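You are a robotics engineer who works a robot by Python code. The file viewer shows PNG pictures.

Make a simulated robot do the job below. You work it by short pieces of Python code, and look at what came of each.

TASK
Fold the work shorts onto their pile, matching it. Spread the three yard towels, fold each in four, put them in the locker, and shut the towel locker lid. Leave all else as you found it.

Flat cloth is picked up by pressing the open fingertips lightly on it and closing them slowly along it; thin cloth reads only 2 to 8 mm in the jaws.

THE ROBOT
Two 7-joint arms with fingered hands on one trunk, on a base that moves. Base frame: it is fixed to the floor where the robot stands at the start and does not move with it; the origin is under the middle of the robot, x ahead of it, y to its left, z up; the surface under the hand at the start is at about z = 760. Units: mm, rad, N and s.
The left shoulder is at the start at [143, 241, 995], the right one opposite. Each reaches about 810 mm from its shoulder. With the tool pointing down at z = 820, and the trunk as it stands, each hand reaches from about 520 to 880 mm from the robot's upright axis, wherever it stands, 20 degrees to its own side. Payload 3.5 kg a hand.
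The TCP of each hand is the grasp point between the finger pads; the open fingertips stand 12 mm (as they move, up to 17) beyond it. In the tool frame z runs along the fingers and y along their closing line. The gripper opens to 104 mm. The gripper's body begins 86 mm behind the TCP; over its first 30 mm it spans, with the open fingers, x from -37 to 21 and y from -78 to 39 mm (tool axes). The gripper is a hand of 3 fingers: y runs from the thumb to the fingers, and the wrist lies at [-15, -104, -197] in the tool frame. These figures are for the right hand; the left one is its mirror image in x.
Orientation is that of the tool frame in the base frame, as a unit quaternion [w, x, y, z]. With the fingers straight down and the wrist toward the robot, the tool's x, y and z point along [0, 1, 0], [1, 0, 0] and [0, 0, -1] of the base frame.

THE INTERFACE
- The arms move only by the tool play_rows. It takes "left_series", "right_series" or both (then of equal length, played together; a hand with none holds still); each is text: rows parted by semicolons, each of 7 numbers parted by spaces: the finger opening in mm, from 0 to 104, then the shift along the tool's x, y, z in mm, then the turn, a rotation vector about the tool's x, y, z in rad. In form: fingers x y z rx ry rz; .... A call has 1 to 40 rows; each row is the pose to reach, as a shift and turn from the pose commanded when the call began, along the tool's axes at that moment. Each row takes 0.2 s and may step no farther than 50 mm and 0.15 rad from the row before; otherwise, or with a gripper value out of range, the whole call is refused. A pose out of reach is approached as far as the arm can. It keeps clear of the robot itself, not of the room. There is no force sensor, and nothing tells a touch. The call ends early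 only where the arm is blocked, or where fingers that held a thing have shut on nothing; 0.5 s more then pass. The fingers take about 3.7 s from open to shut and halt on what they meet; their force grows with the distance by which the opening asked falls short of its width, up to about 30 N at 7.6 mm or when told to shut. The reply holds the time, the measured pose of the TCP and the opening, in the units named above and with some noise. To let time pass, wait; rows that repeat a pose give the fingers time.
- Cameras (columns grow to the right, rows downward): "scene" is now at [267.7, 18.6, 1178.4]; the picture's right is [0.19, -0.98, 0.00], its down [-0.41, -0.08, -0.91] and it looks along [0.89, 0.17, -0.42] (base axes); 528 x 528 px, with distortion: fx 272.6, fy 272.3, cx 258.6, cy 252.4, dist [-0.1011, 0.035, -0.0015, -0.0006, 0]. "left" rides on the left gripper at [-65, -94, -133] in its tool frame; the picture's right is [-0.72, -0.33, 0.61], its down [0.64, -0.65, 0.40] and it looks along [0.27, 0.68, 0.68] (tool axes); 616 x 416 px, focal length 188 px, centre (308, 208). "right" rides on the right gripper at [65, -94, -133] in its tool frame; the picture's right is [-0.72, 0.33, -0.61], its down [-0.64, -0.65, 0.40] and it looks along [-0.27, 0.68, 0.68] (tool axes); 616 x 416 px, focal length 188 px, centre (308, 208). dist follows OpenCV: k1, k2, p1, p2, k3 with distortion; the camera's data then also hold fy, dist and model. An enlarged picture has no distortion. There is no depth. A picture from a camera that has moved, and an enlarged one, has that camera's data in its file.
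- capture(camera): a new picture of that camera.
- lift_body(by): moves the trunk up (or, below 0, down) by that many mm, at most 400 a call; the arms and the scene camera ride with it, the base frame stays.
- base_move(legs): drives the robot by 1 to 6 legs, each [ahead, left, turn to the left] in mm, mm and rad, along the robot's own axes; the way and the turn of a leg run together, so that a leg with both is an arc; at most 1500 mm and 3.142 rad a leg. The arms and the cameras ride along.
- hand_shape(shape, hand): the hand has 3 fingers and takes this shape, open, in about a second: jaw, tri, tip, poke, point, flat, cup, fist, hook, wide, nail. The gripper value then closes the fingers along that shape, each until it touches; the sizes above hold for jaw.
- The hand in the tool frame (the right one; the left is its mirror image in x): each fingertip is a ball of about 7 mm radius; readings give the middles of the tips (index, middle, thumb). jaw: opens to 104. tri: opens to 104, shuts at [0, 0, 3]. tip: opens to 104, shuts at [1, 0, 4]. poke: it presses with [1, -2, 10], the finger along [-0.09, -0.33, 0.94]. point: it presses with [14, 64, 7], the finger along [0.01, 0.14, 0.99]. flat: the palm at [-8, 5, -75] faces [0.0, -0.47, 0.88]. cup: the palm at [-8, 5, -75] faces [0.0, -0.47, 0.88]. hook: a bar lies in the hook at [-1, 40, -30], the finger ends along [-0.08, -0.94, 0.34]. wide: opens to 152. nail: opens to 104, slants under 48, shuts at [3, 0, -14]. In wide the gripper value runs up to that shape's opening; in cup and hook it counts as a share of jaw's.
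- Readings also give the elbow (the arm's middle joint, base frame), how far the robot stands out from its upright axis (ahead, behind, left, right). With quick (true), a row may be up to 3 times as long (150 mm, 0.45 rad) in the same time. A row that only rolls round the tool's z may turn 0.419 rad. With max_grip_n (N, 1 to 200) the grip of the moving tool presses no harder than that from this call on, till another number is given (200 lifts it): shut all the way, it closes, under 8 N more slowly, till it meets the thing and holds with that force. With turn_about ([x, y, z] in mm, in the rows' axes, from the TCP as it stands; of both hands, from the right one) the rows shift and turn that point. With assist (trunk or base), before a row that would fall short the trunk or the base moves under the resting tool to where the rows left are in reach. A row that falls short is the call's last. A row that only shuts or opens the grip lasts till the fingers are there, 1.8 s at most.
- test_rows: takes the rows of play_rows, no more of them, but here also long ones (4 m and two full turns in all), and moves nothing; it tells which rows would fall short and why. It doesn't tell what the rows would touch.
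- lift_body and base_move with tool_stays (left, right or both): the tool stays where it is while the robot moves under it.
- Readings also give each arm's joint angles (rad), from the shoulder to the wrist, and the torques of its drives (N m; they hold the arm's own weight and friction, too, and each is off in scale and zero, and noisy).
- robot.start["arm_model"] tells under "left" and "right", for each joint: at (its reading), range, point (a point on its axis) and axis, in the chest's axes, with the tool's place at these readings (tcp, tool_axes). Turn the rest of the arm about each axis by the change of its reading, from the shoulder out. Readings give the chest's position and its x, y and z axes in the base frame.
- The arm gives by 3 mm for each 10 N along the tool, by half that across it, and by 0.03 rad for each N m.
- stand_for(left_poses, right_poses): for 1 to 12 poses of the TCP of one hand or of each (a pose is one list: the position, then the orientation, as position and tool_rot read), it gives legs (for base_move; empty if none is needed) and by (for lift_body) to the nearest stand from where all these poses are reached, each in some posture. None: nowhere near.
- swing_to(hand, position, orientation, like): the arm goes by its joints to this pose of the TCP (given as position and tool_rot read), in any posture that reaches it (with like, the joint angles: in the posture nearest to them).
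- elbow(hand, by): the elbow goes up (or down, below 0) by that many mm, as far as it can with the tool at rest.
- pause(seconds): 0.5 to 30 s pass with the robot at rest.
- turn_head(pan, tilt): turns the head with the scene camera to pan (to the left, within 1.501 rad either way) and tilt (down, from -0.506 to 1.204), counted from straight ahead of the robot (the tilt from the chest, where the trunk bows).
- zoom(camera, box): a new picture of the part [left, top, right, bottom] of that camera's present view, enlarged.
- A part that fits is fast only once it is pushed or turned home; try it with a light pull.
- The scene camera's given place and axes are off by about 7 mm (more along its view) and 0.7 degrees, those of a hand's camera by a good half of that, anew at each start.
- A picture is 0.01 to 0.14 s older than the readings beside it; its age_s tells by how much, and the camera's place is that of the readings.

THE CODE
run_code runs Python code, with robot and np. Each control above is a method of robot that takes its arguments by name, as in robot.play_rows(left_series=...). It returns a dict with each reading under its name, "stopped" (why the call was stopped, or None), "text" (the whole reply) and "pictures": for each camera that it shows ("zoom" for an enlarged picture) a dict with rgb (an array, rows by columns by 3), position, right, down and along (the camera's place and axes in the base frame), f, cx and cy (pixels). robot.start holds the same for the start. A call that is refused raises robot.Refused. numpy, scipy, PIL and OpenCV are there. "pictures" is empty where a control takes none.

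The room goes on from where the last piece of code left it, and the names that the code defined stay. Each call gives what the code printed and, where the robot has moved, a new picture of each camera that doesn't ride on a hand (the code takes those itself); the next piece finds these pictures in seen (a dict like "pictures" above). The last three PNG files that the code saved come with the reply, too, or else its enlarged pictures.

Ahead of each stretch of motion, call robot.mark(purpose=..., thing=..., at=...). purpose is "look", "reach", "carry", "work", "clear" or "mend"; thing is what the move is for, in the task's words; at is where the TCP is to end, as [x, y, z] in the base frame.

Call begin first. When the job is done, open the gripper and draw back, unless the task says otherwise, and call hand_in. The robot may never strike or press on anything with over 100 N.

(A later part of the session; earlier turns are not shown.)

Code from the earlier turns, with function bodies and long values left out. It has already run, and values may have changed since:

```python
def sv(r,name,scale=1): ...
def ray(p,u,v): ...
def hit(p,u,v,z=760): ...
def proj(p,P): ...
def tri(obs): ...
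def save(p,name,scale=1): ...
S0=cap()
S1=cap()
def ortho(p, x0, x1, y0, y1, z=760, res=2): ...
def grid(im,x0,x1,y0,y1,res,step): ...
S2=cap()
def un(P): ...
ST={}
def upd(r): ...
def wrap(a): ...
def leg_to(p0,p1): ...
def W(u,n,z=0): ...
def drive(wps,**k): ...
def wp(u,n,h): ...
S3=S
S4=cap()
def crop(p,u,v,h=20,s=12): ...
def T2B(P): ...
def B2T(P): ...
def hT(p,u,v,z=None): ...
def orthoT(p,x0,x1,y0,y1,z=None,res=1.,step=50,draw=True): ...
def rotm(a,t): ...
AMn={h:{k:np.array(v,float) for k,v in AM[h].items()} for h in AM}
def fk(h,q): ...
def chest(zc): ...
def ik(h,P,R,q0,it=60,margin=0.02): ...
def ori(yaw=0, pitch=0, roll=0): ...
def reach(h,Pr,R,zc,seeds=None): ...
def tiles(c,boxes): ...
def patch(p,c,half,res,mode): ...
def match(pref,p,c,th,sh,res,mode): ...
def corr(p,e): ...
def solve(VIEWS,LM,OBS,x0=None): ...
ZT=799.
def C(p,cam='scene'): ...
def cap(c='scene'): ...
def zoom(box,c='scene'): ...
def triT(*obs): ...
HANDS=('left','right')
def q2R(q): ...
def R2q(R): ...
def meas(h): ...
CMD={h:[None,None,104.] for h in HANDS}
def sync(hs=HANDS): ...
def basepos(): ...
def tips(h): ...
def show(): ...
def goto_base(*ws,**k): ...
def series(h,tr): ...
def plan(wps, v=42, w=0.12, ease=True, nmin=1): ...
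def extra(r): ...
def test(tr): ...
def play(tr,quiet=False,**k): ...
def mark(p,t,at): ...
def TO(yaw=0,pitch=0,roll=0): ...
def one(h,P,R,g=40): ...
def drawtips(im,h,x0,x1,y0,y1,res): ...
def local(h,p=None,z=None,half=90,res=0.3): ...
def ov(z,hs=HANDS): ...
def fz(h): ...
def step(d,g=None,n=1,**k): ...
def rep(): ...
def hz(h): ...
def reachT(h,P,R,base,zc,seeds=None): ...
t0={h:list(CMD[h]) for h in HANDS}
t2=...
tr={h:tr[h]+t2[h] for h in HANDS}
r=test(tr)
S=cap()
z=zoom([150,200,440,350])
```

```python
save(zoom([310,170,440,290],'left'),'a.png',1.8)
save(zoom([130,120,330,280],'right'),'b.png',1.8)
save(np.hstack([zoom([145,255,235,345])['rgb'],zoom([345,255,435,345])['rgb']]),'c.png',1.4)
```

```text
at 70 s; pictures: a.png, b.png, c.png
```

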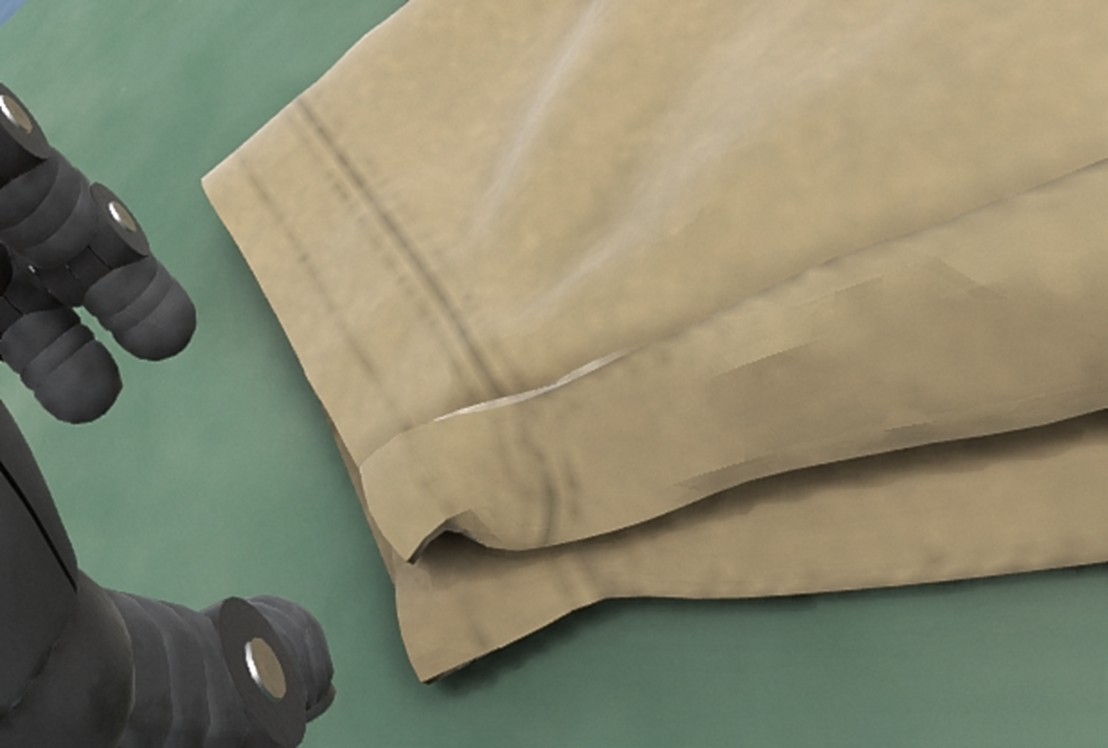

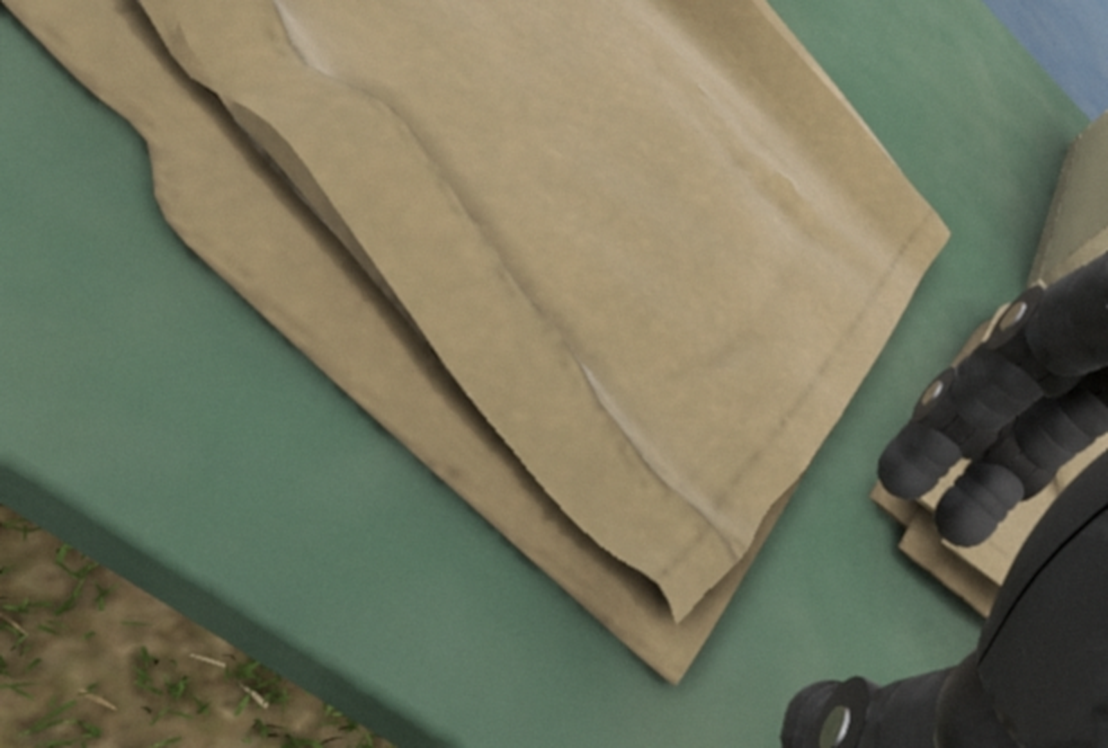

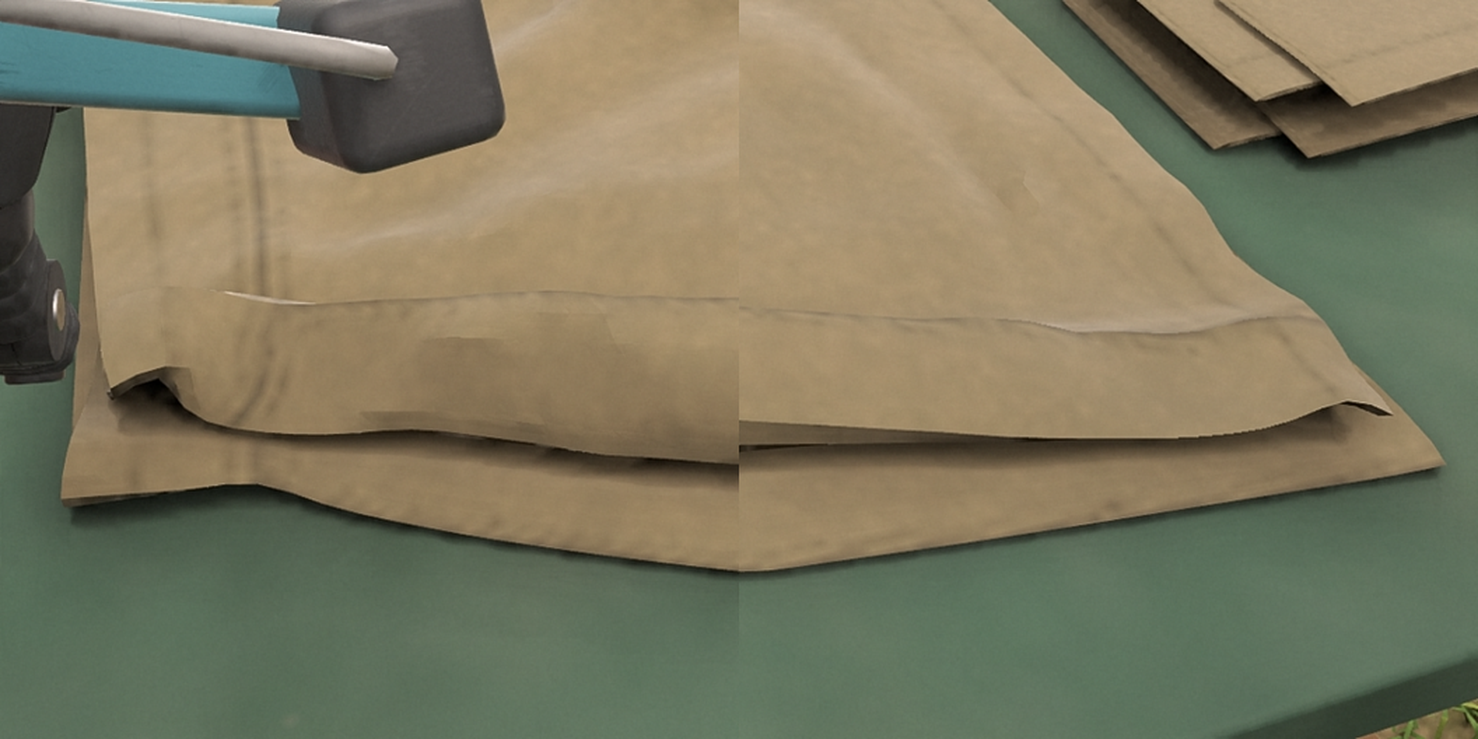

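```python
S3c=C(S3);S4c=C(S4);S2c=C(S2);S1c=C(S1);S0c=C(S0)
print('post',B2T(hit(S3c,384,411,0)),'potY',B2T(hit(S3c,381,362,0)))
X,e=tri([(S0c,19,234),(S1c,309,154.5),(S2c,438,184)]);print('crank',B2T(X),e)
X,e=tri([(S3c,486,267),(S1c,252,118),(S2c,381,140)]);print('shelf corner',B2T(X),e)
X,e=tri([(S1c,294,118),(S2c,429,143)]);print('shelf corner2',B2T(X),e)
def seg_d(a0,a1,b0,b1):
    t=np.linspace(0,1,8)[:,None];A=a0+(a1-a0)*t;B_=b0+(b1-b0)*t
    return np.min(np.linalg.norm(A[:,None]-B_[None],axis=-1))
def margin(h,q): r=AMn[h]['range'];return np.min(np.minimum(q-r[:,0],r[:,1]-q))
def evalstand(base,zc,poses):
    out=[]
    for ps in poses:
        o={h:reachT(h,P,R,base,zc) for h,(P,R) in ps.items()}
        if any(v is None for v in o.values()): out.append('X'+''.join(h[0] for h,v in o.items() if v is None));continue
        s='/'.join('%.2f,e%.1f'%(margin(h,v[0]),v[0][3]) for h,v in o.items())
        if len(o)==2: s+=' d%d'%seg_d(o['left'][1][3],o['left'][1][5],o['right'][1][3],o['right'][1][5])
        out.append(s)
    return out
G=[{'left':([212,880,815],TO(68)),'right':([360,880,815],TO(112))}]
PLc=[{'left':([x,262,z],TO(-22,p)),'right':([x,114,z],TO(22,p))} for x,z,p in [(135,1300,45),(290,1130,30),(170,1000,35),(78,845,35)]]
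for zc in (1050,1130):
    for b in [(-250,560,40),(-250,500,50),(-250,450,60),(-250,650,30)]: print('G',zc,b,evalstand(b,zc,G))
    for b in [(-330,520,-35),(-400,450,-25),(-430,400,-15),(-380,500,-30)]: print('P',zc,b,evalstand(b,zc,PLc))
```

```text
post [-454.685 -210.864    0.   ] potY [-687.713  -54.94    -0.   ]
crank [-400.155  -36.116  834.134] [array([-0.6, -0.5]), array([0.5, 0. ]), array([-0.5,  0.5])]
shelf corner [-410.258 -291.885  992.621] [array([-2.4,  3.1]), array([ 0.9, -0.7]), array([ 0.4, -1.3])]
shelf corner2 [-237.621 -140.996 1013.6  ] [array([ 0. , -0.4]), array([-0.1,  0.4])]
G 1050 (-250, 560, 40) ['0.08,e1.5/0.70,e1.1 d224']
G 1050 (-250, 500, 50) ['0.16,e1.2/0.72,e1.1 d229']
G 1050 (-250, 450, 60) ['Xl']
G 1050 (-250, 650, 30) ['0.05,e1.6/0.66,e1.1 d217']
P 1050 (-330, 520, -35) ['0.04,e1.5/0.81,e1.4 d254', '0.16,e1.6/0.49,e0.8 d254', '0.07,e2.1/0.69,e1.8 d254', '0.07,e2.1/0.37,e2.1 d254']
P 1050 (-400, 450, -25) ['0.12,e1.5/0.78,e1.4 d254', '0.41,e1.5/0.53,e0.8 d254', '0.07,e2.1/0.65,e1.9 d254', '0.05,e2.2/0.31,e2.2 d254']
P 1050 (-430, 400, -15) ['0.28,e1.5/0.73,e1.6 d254', '0.60,e1.3/0.72,e1.0 d254', '0.26,e2.0/0.53,e2.0 d254', '0.03,e2.1/0.19,e2.3 d254']
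P 1050 (-380, 500, -30) ['0.08,e1.4/0.80,e1.3 d254', '0.34,e1.5/0.44,e0.6 d252', '0.02,e2.0/0.75,e1.8 d254', '0.07,e2.1/0.41,e2.1 d254']
G 1130 (-250, 560, 40) ['0.28,e1.3/0.60,e0.6 d196']
G 1130 (-250, 500, 50) ['0.10,e0.9/0.63,e0.7 d206']
G 1130 (-250, 450, 60) ['Xl']
G 1130 (-250, 650, 30) ['0.09,e1.4/0.68,e0.8 d190']
P 1130 (-330, 520, -35) ['0.05,e1.7/0.95,e1.6 d254', '0.25,e1.7/0.50,e0.8 d253', '0.08,e2.0/0.80,e1.7 d254', '0.07,e1.9/0.62,e1.9 d254']
P 1130 (-400, 450, -25) ['0.12,e1.7/0.91,e1.6 d254', '0.52,e1.5/0.54,e0.8 d254', '0.19,e2.0/0.76,e1.8 d254', '0.04,e2.0/0.55,e2.0 d254']
P 1130 (-430, 400, -15) ['0.30,e1.7/0.78,e1.7 d254', '0.62,e1.3/0.73,e1.0 d254', '0.39,e1.9/0.63,e1.9 d254', '0.24,e1.9/0.44,e2.1 d254']
P 1130 (-380, 500, -30) ['0.06,e1.6/0.94,e1.5 d254', '0.44,e1.5/0.43,e0.6 d251', '0.11,e1.9/0.87,e1.6 d254', '0.02,e1.9/0.66,e1.9 d254']
at 70 s; pictures: none, as the robot has not moved
```

```python
def lift(by,**k):
    r=upd(robot.lift_body(by=by,**k));extra(r);sync()
def head(p,t): upd(robot.turn_head(pan=float(p),tilt=float(t)))
def lookat(P):
    b=basepos();d=np.array(P[:2])-b[:2];pan=wrap(np.arctan2(d[1],d[0])-np.radians(b[2]))
    zc=ST['chest position'][2];c,Rc=chest(zc)
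    head(np.clip(pan,-1.4,1.4),np.clip(np.arctan2(zc+150-P[2],np.linalg.norm(d)-c[0]-130),-0.4,1.15))
def go(wps,v=40,w=0.12,chk=True,quiet=False,**k):
    tr=plan(wps,v=v,w=w)
    if chk:
        t=robot.test_rows(**{h+'_series':series(h,x[:40]) for h,x in tr.items()})['text']
        if 'every row' not in t: print('NOT PLAYED:',t); return False
    return play(tr,quiet=quiet,**k)
mark('reach','the work shorts',[360,880,850])
lift(90)
goto_base((-252,570,40));head(-0.15,0.75);show()
S=cap();save(orthoT(S,100,500,700,1050,z=ZT+10,res=0.5),'c.png')
save(np.hstack([cap('left')['rgb'],cap('right')['rgb']]),'a.png')
```

```text
[[  78.93 -346.48    0.81]]
[1459.9, 710.0, -1.318] want [1470.596  704.565   -1.314]
left [ 129.8 1001.3  994.8] err [-0.1 -0.   0. ] rot [0. 0. 0.] grip 44.1 tipz [998.3 998.5 985.5] elb [-164. 1058. 1008.] q [ 1.48  0.36 -0.95  2.02  0.46 -1.97  1.13]
right [363.6 586.5 994.9] err [0.1 0.  0.3] rot [0. 0. 0.] grip 42.6 tipz [995.1 994.8 988.4] elb [ 194.  227. 1101.] q [ 1.05  1.59 -0.49  2.19  1.38 -1.14  0.56]
base [-252.1  557.8   39.8] chest 1091.8 t 75.8
at 76 s; pictures: scene, c.png, a.png
```

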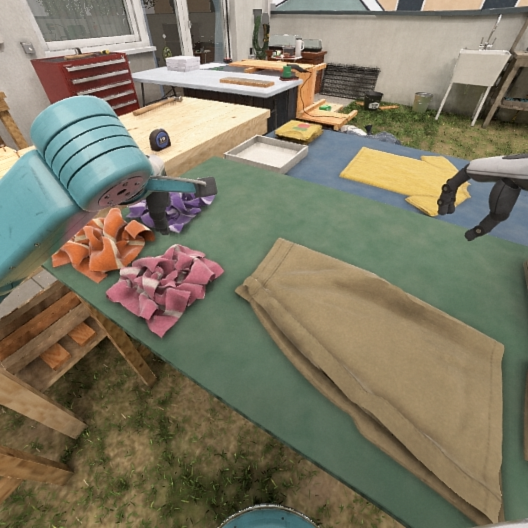

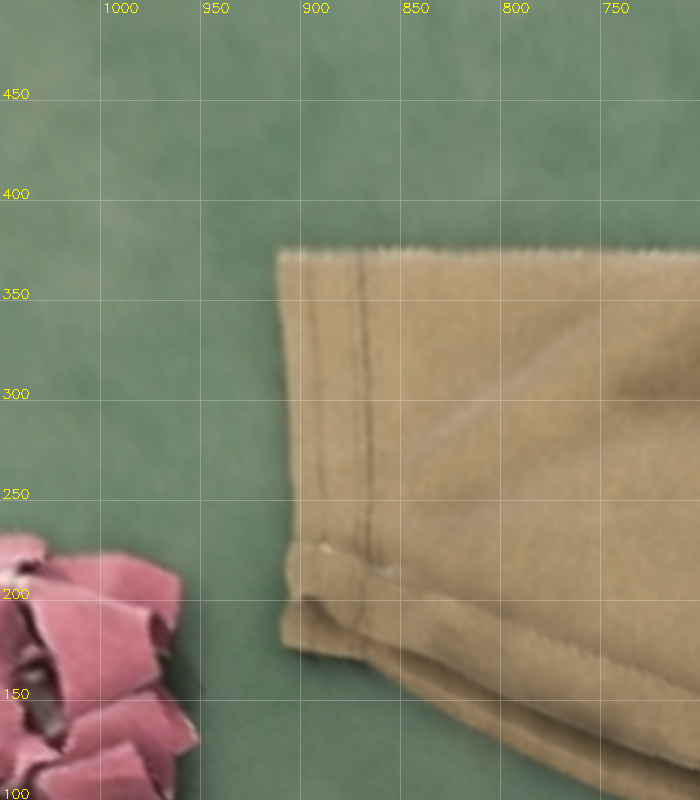

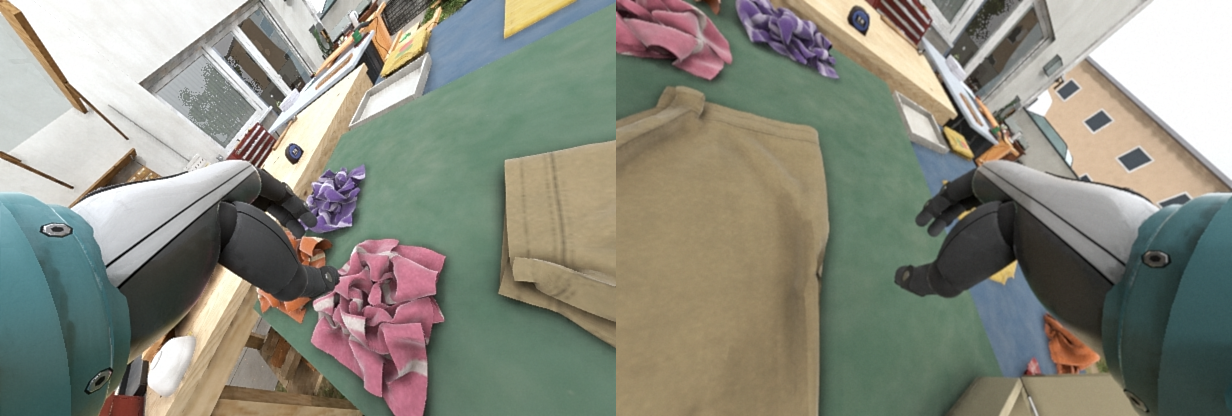

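```python
save(zoom([470,215,600,325],'left'),'a.png',2)
save(zoom([20,60,140,150],'right'),'b.png',2)
save(zoom([440,440,528,528]),'c.png',1.6)
```

```text
at 76 s; pictures: a.png, b.png, c.png
```

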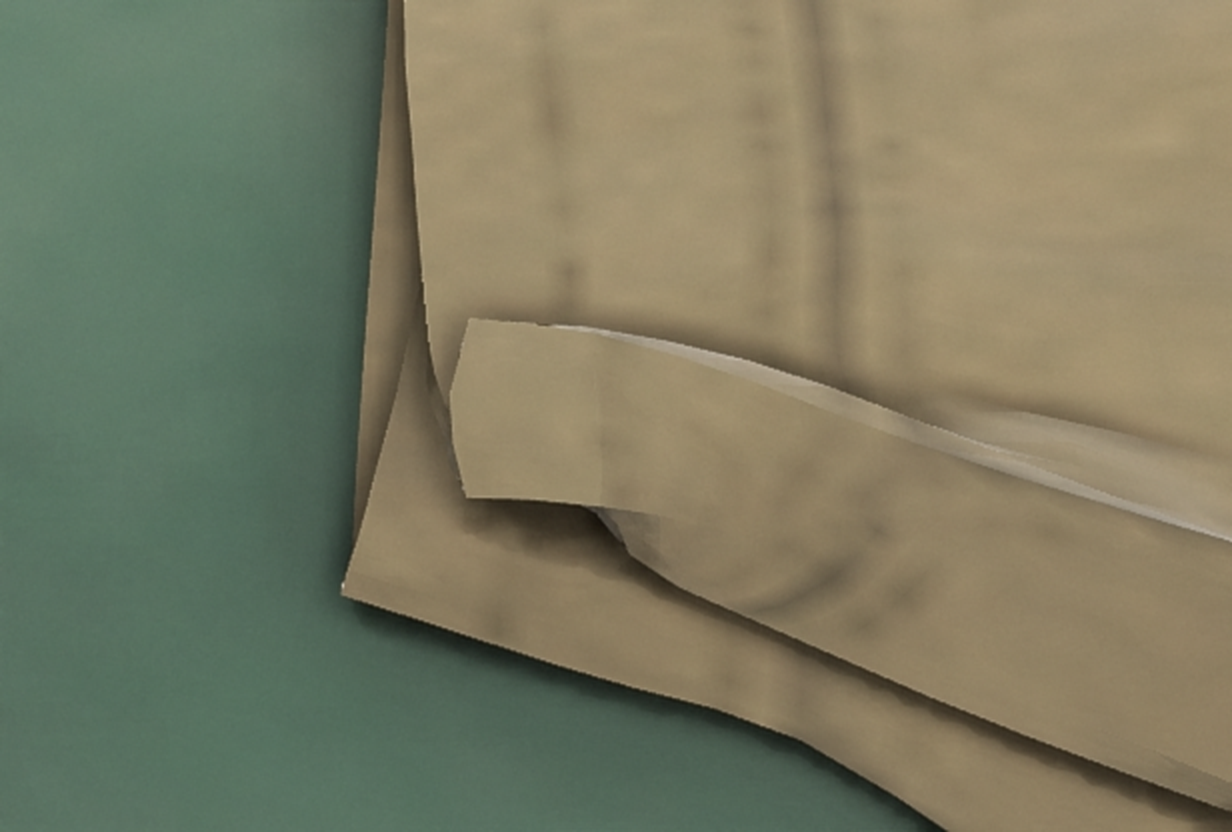

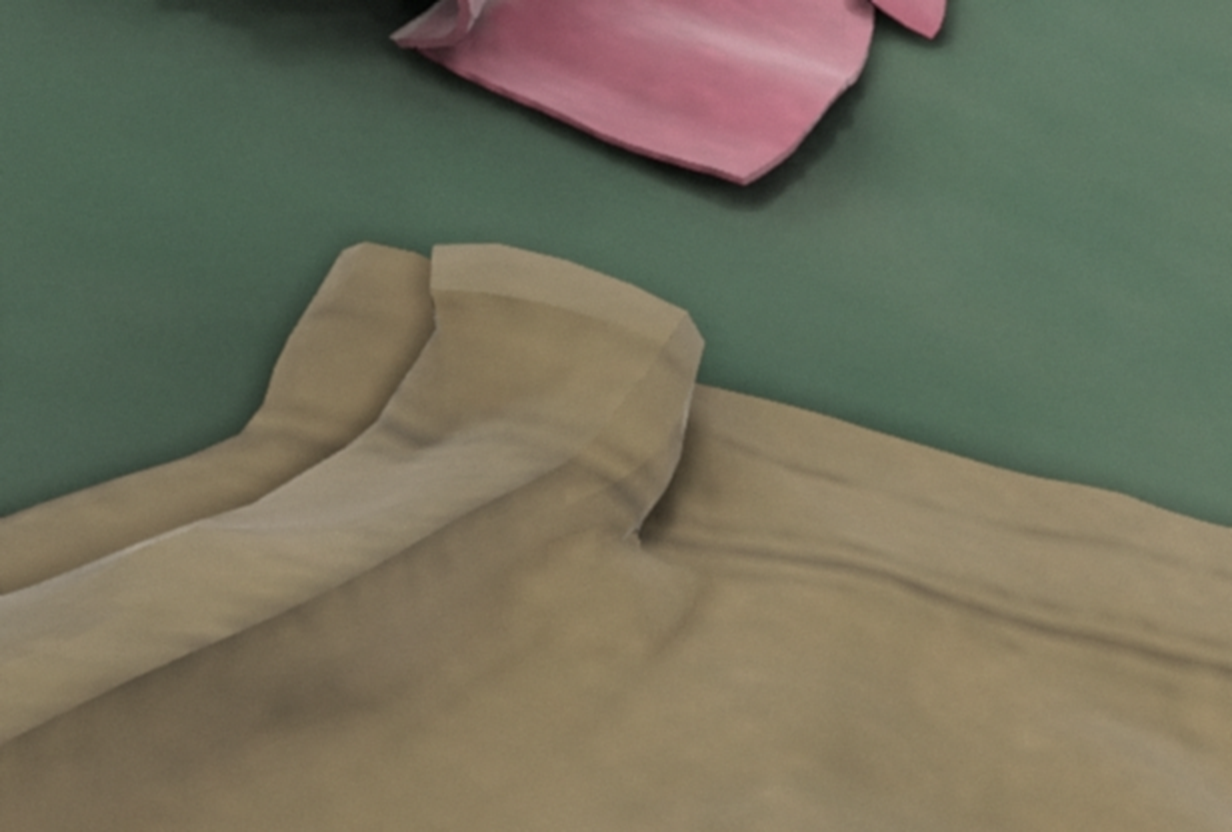

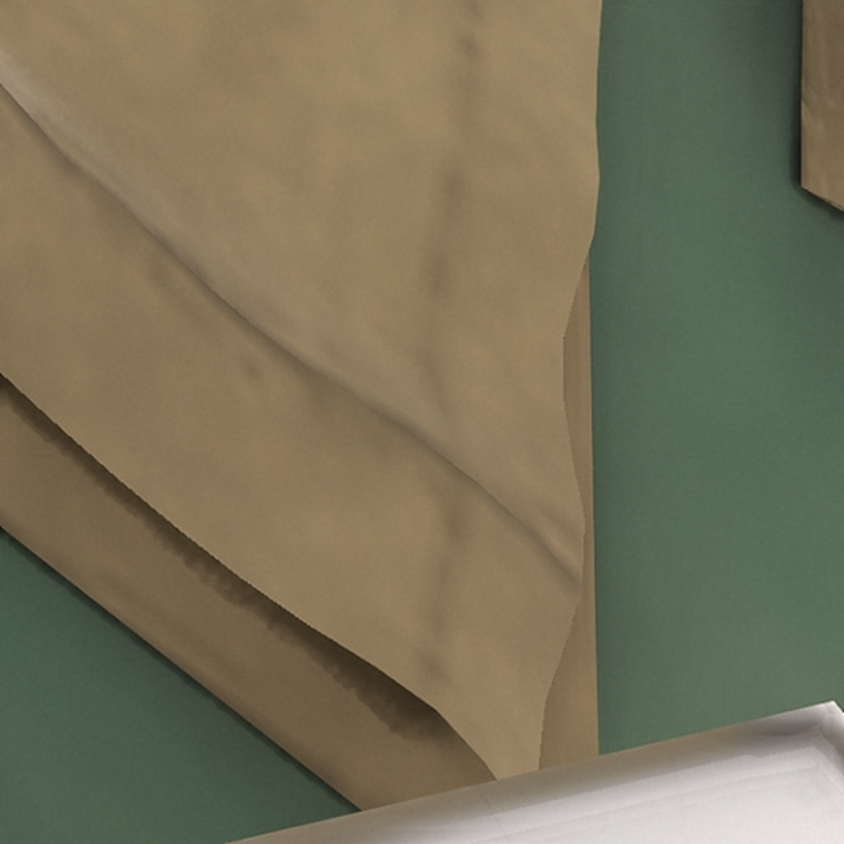

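```python
mark('reach','the work shorts',[350,881,815])
ok=go({'left':[([190,905,900],TO(60,0,-2),54),([203,881,838],TO(70,0,-2),54)],'right':[([352,820,910],TO(95,0,-2),54),([350,881,838],TO(110,0,-2),54)]})
if ok:
    save(np.hstack([local('left',z=ZT+8),local('right',z=ZT+8)]),'a.png')
```

```text
left [202.5 881.  837.4] err [-0.5 -0.  -0.6] rot [0.  0.2 0.2] grip 52.8 tipz [831.4 831.2 837.2] elb [ -67.  966. 1049.] q [ 1.68 -0.06 -1.58  1.4   0.88 -1.78  1.94]
right [349.8 881.1 837.7] err [-0.2  0.1 -0.3] rot [-0.  -0.   0.2] grip 52.5 tipz [833.3 832.2 835.3] elb [247. 564. 998.] q [ 1.44  0.33 -0.85  0.91  1.38 -1.37 -0.85]
base [-252.1  557.8   39.8] chest 1091.4 t 78.7
at 79 s; pictures: scene, a.png
```

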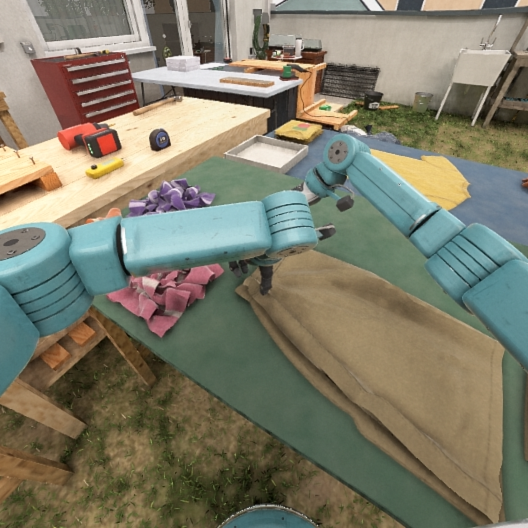

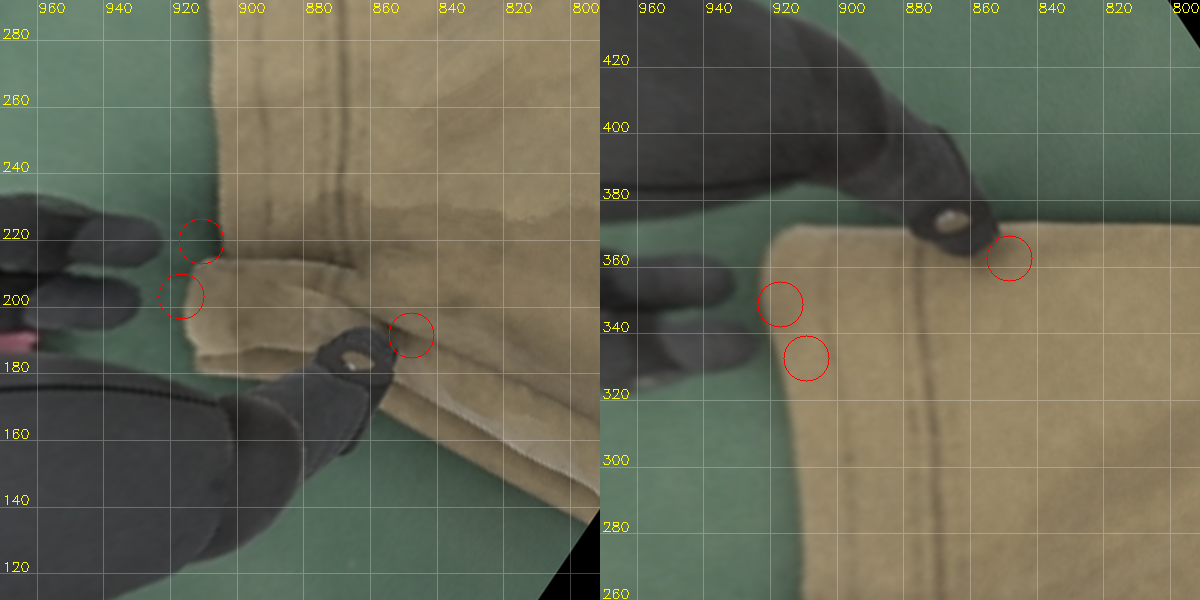

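```python
def touch(hs=HANDS,thr=1.2,dz=2.0,nmax=5):
    for i in range(nmax):
        act={h:[0,0,-dz] for h in hs if (meas(h)[0]-CMD[h][0])[2]<thr}
        if not act: break
        step(act);rep()
def close(hs=HANDS,dz=0.,**k):
    n=int(np.ceil(max(CMD[h][2] for h in hs)/5.2))
    tr={h:[(CMD[h][0]+[0,0,dz*min(1,(i+1)/n)],CMD[h][1],max(0,CMD[h][2]*(1-(i+1)/n))) for i in range(n+1)] for h in hs}
    return play(tr,**k)
go({'left':[([203,882,815],)],'right':[([349,885,814],)]},v=9,quiet=True);rep()
touch(thr=1.3);print(tips('left'),tips('right'))
a=[hz('left')['rgb'],hz('right')['rgb']]
mark('work','the work shorts',[349,885,813])
close()
b=[hz('left')['rgb'],hz('right')['rgb']]
save(np.vstack([np.hstack(a),np.hstack(b)]),'a.png')
```

```text
l cmd 815.0 z 815.4 err [ 0.1 -0.1  0.4] g 52.8 tq [12.1  0.3 -0.2] | r cmd 814.0 z 814.3 err [-0.5 -0.3  0.3] g 52.8 tq [14.3  4.   0.3]
l cmd 813.0 z 814.3 err [0.1 0.  1.3] g 54.0 tq [11.3  0.2 -0.1] | r cmd 812.0 z 813.4 err [-0.7 -0.2  1.4] g 52.8 tq [12.9  3.4  0.2]
l cmd 811.0 z 812.9 err [ 0.1 -0.1  1.9] g 53.4 tq [10.5  0.3 -0.1] | r cmd 812.0 z 813.3 err [-0.7 -0.2  1.3] g 52.8 tq [13.1  3.4  0. ]
l cmd 811.0 z 813.3 err [-0.1 -0.1  2.3] g 53.7 tq [10.5  0.3  0. ] | r cmd 810.0 z 812.7 err [-0.8  0.1  2.7] g 54.0 tq [11.6  2.9 -0.2]
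[[219.912 911.444 807.153]
 [203.573 917.421 806.877]
 [191.066 849.389 812.136]] [[330.934 913.198 808.473]
 [347.067 920.886 807.473]
 [359.758 851.06  810.888]]
left [202.6 882.  813.8] err [-0.4  0.   2.8] rot [ 0.1 -0.1  0.2] grip 9.6 tipz [810.5 811.5 813.9] elb [ -68.  965. 1035.] q [ 1.64 -0.07 -1.61  1.37  0.84 -1.74  1.95]
right [348.3 884.9 812.1] err [-0.7 -0.1  2.1] rot [ 0.1 -0.1  0.1] grip 8.1 tipz [808.3 808.7 813.7] elb [242. 568. 989.] q [ 1.41  0.31 -0.85  0.86  1.37 -1.33 -0.89]
base [-252.1  557.8   39.8] chest 1091.5 t 85.9
at 86 s; pictures: scene, a.png
```

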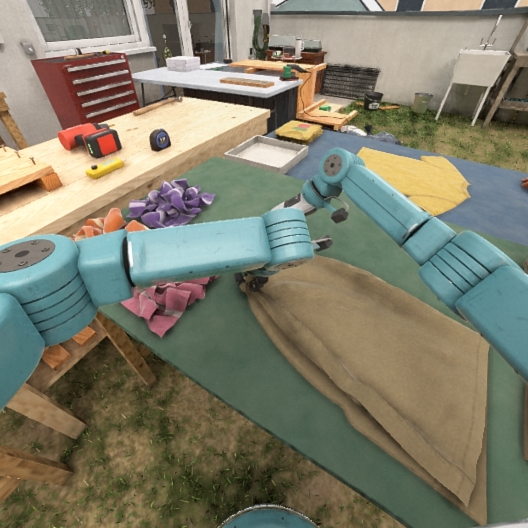

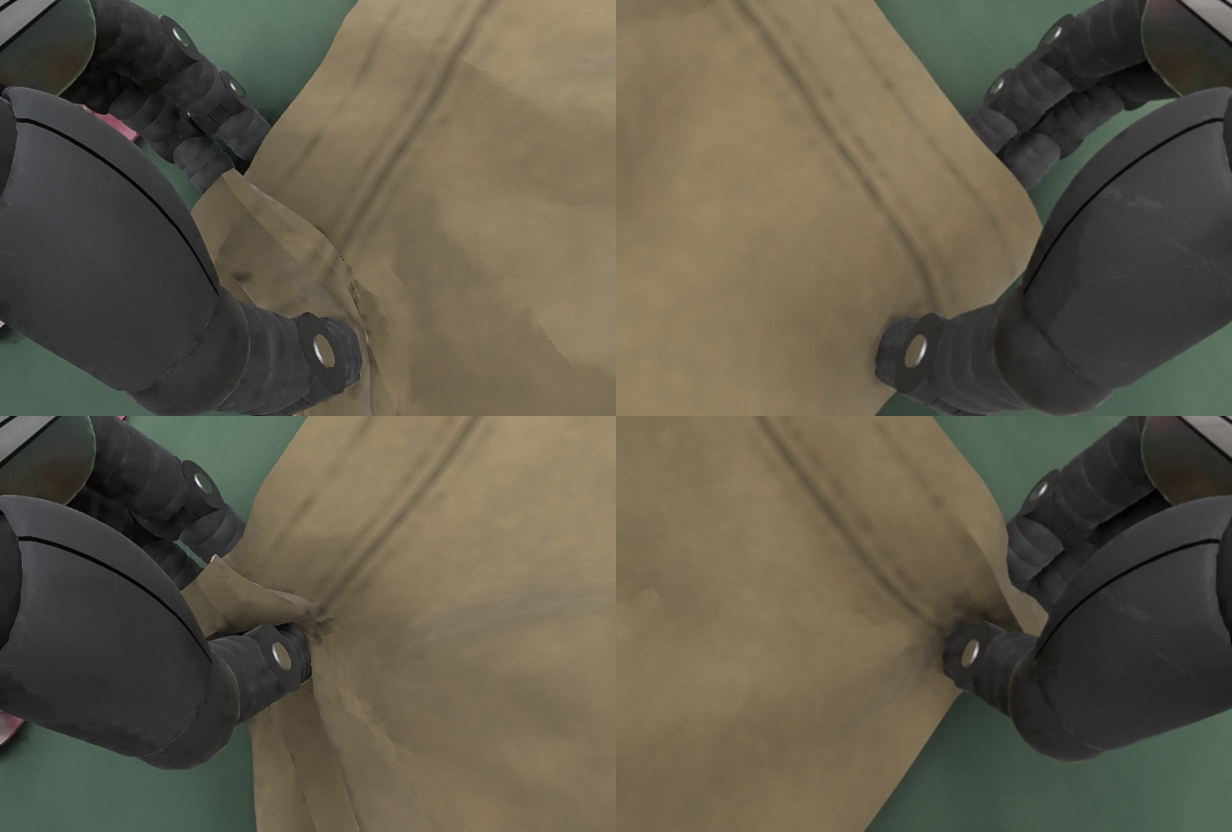

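```python
mark('carry','the work shorts',[349,830,1020])
ok=go({'left':[([203,878,850],TO(70,0,0)),([203,835,1020],TO(70,0,8))],'right':[([349,881,850],TO(110,0,0)),([349,835,1020],TO(110,0,8))]},v=25)
S=cap();save(S,'s1.png',2)
save(np.hstack([hz('left')['rgb'],hz('right')['rgb']]),'a.png')
```

```text
left [ 203.   834.4 1019.7] err [ 0.  -0.6 -0.3] rot [0.  0.3 0.1] grip 2.7 tipz [1016.6 1019.1 1017.8] elb [ -56.  900. 1193.] q [ 2.19 -0.26 -1.6   1.26  1.26 -1.93  1.89]
right [ 348.5  834.7 1019.7] err [-0.5 -0.3 -0.3] rot [-0.2  0.4 -0. ] grip 2.1 tipz [1017.3 1017.4 1018.9] elb [ 275.  515. 1051.] q [ 1.59  0.51 -0.67  1.21  1.52 -1.58 -0.65]
base [-252.1  557.8   39.8] chest 1092.1 t 88.6
at 89 s; pictures: scene, s1.png, a.png
```

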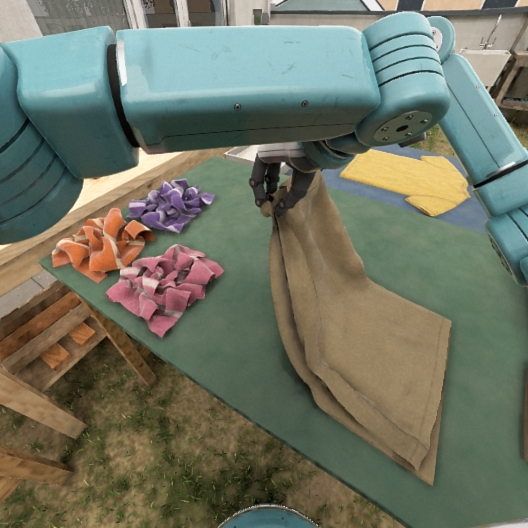

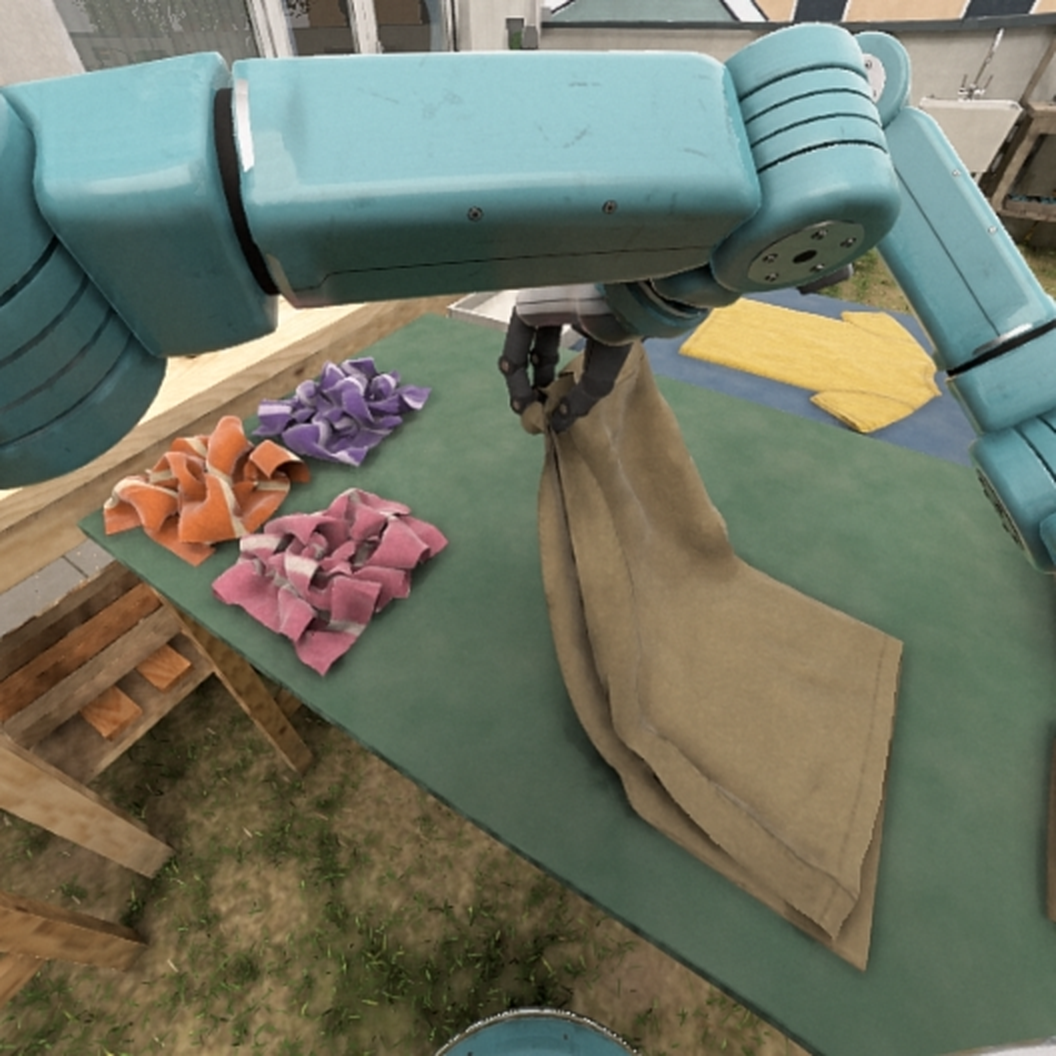

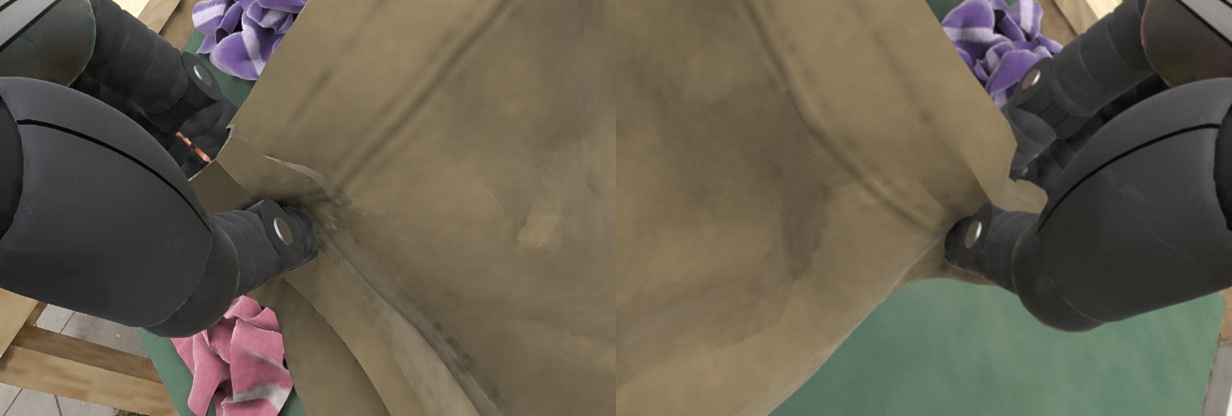

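```python
def pair(c,yaw,pitch,sep=146,splay=20,g=None):
    Rz=rotm([0,0,1],np.radians(yaw));c=np.array(c,float)
    return {'left':(c+Rz@[0,sep/2,0],Rz@ori(-splay,pitch),g),'right':(c-Rz@[0,sep/2,0],Rz@ori(splay,pitch),g)}
def pw(*ps): return {h:[p[h] for p in ps] for h in HANDS}
def p2(p): return {h:p[h][:2] for h in p}
for zc in (1150,1200,1250):
    print(zc,evalstand(basepos(),zc,[p2(pair([262,870,1300],67,p)) for p in (10,25,40)]))
    print('  ',evalstand((-390,480,-27),zc,[p2(pair([x,190,z],0,p)) for x,z,p in [(135,1270,30),(290,1100,25),(170,990,30),(105,845,35)]]))
```

```text
1150 ['0.14,e0.9/0.39,e0.8 d244', '0.13,e1.2/0.63,e1.2 d245', '0.11,e1.4/0.91,e1.5 d245']
   ['0.09,e1.6/0.80,e1.4 d245', '0.52,e1.4/0.46,e0.6 d245', '0.21,e1.9/0.88,e1.6 d245', '0.13,e1.8/0.77,e1.7 d245']
1200 ['0.17,e1.1/0.48,e0.9 d245', '0.16,e1.3/0.73,e1.3 d245', '0.13,e1.5/0.93,e1.6 d245']
   ['0.13,e1.7/0.90,e1.5 d245', '0.61,e1.4/0.25,e0.3 d238', '0.31,e1.8/0.98,e1.5 d245', '0.27,e1.6/0.98,e1.5 d245']
1250 ['0.22,e1.1/0.57,e1.0 d245', '0.20,e1.4/0.83,e1.4 d245', '0.15,e1.5/0.92,e1.6 d246']
   ['0.18,e1.7/0.95,e1.5 d245', 'Xr', '0.43,e1.6/0.93,e1.3 d245', '0.43,e1.4/0.96,e1.3 d245']
at 89 s; pictures: none, as the robot has not moved
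```

```python
mark('carry','the work shorts',[330,840,1295])
lift(80)
ok=go(pw(pair([272,845,1200],82,12),pair([265,862,1290],68,18)),v=25)
head(-0.15,0.55)
S=cap();save(S,'s1.png',2)
save(np.hstack([cap('left')['rgb'],cap('right')['rgb']]),'a.png')
```

```text
left [ 196.5  889.6 1291.2] err [-0.8  0.3  1.2] rot [-0.1 -0.2  0.2] grip 2.4 tipz [1290.1 1291.9 1289.4] elb [-136.  901. 1358.] q [ 2.41 -0.09 -1.51  1.1   1.24 -1.7   1.2 ]
right [ 332.4  834.5 1291.8] err [-0.3 -0.1  1.8] rot [-0.2  0.1  0.3] grip 1.8 tipz [1290.1 1291.7 1291.2] elb [ 235.  544. 1222.] q [ 1.82  0.33 -0.44  1.1   1.14 -1.68 -0.3 ]
base [-252.1  557.8   39.8] chest 1171.8 t 92.7
at 94 s; pictures: scene, s1.png, a.png
```

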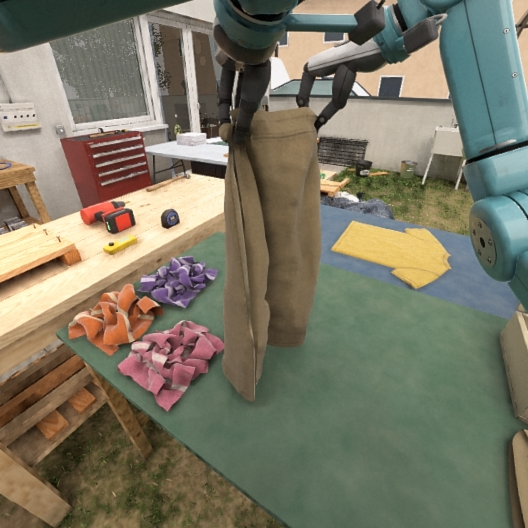

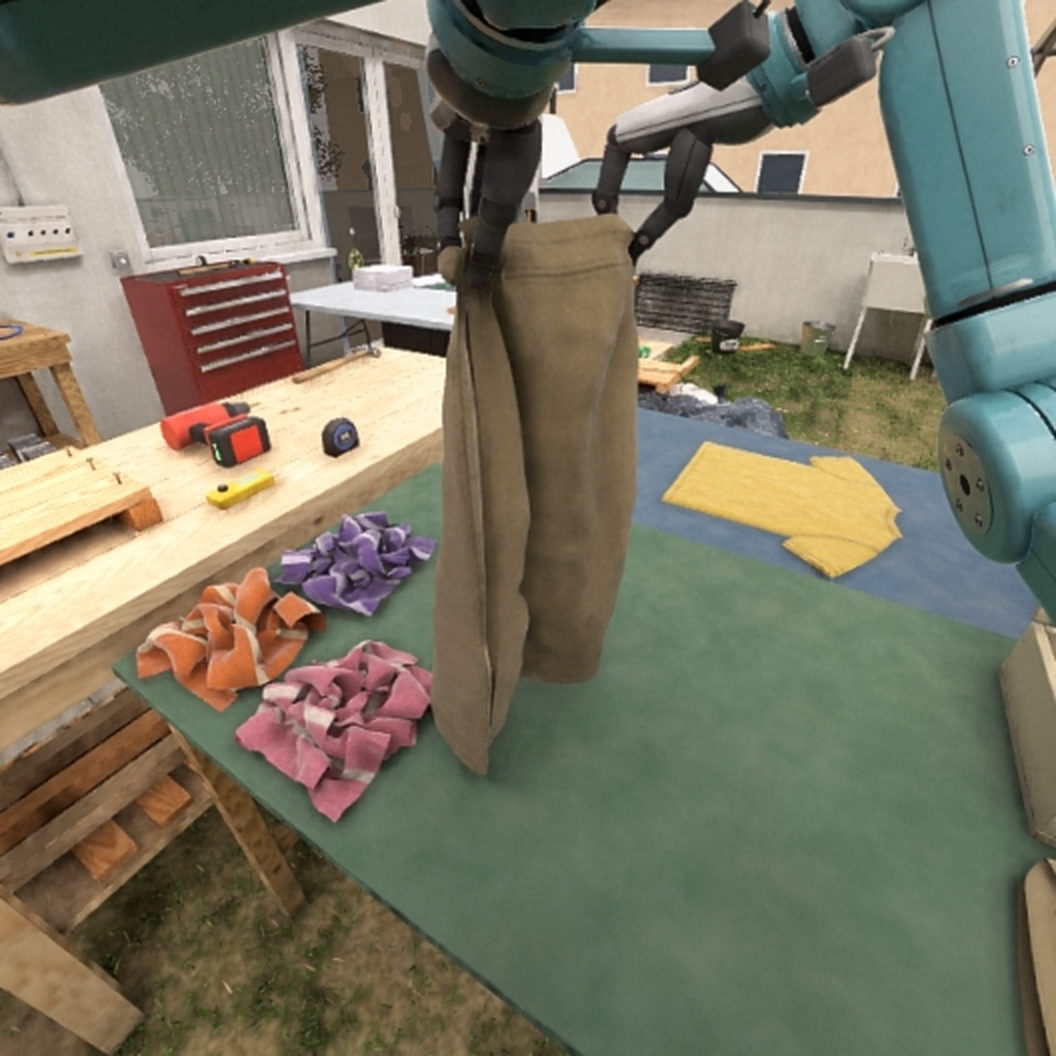

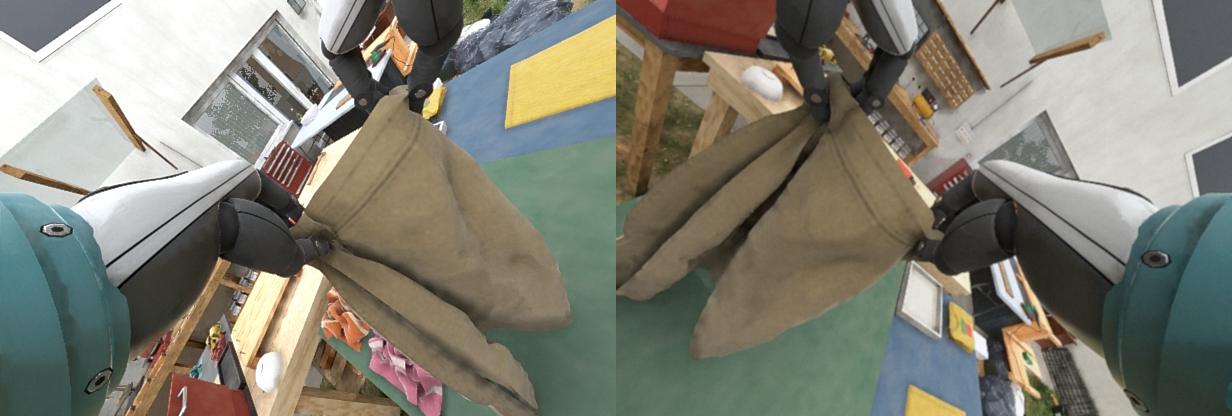

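```python
def pair(c,yaw,pitch,roll=0,sep=146,splay=20,g=None):
    Rz=rotm([0,0,1],np.radians(yaw));c=np.array(c,float);Rx=rotm([1,0,0],np.radians(roll))
    return {'left':(c+Rz@Rx@[0,sep/2,0],Rz@ori(-splay,pitch,roll),g),'right':(c-Rz@Rx@[0,sep/2,0],Rz@ori(splay,pitch,roll),g)}
mark('carry','the work shorts',[330,835,1330])
ok=go(pw(pair([263,860,1308],66,18,-15,sep=148)),v=12,w=0.06)
S=cap();save(S,'s1.png',2)
save(np.hstack([cap('left')['rgb'],cap('right')['rgb']]),'a.png')
```

```text
left [ 197.1  889.6 1290.4] err [-0.6  0.5  1.6] rot [-0.1 -0.1  0.1] grip 2.4 tipz [1291.9 1288.8 1289.5] elb [-162.  948. 1353.] q [ 2.37  0.09 -1.48  1.4   1.18 -1.58  1.49]
right [ 328.2  831.1 1328.6] err [-0.1  0.2  1.4] rot [-0.   0.1  0.1] grip 1.8 tipz [1325.  1331.1 1328.8] elb [ 222.  550. 1260.] q [ 1.96  0.29 -0.56  1.1   1.02 -1.72 -0.36]
base [-252.1  557.8   39.8] chest 1172.4 t 96.2
at 97 s; pictures: scene, s1.png, a.png
```

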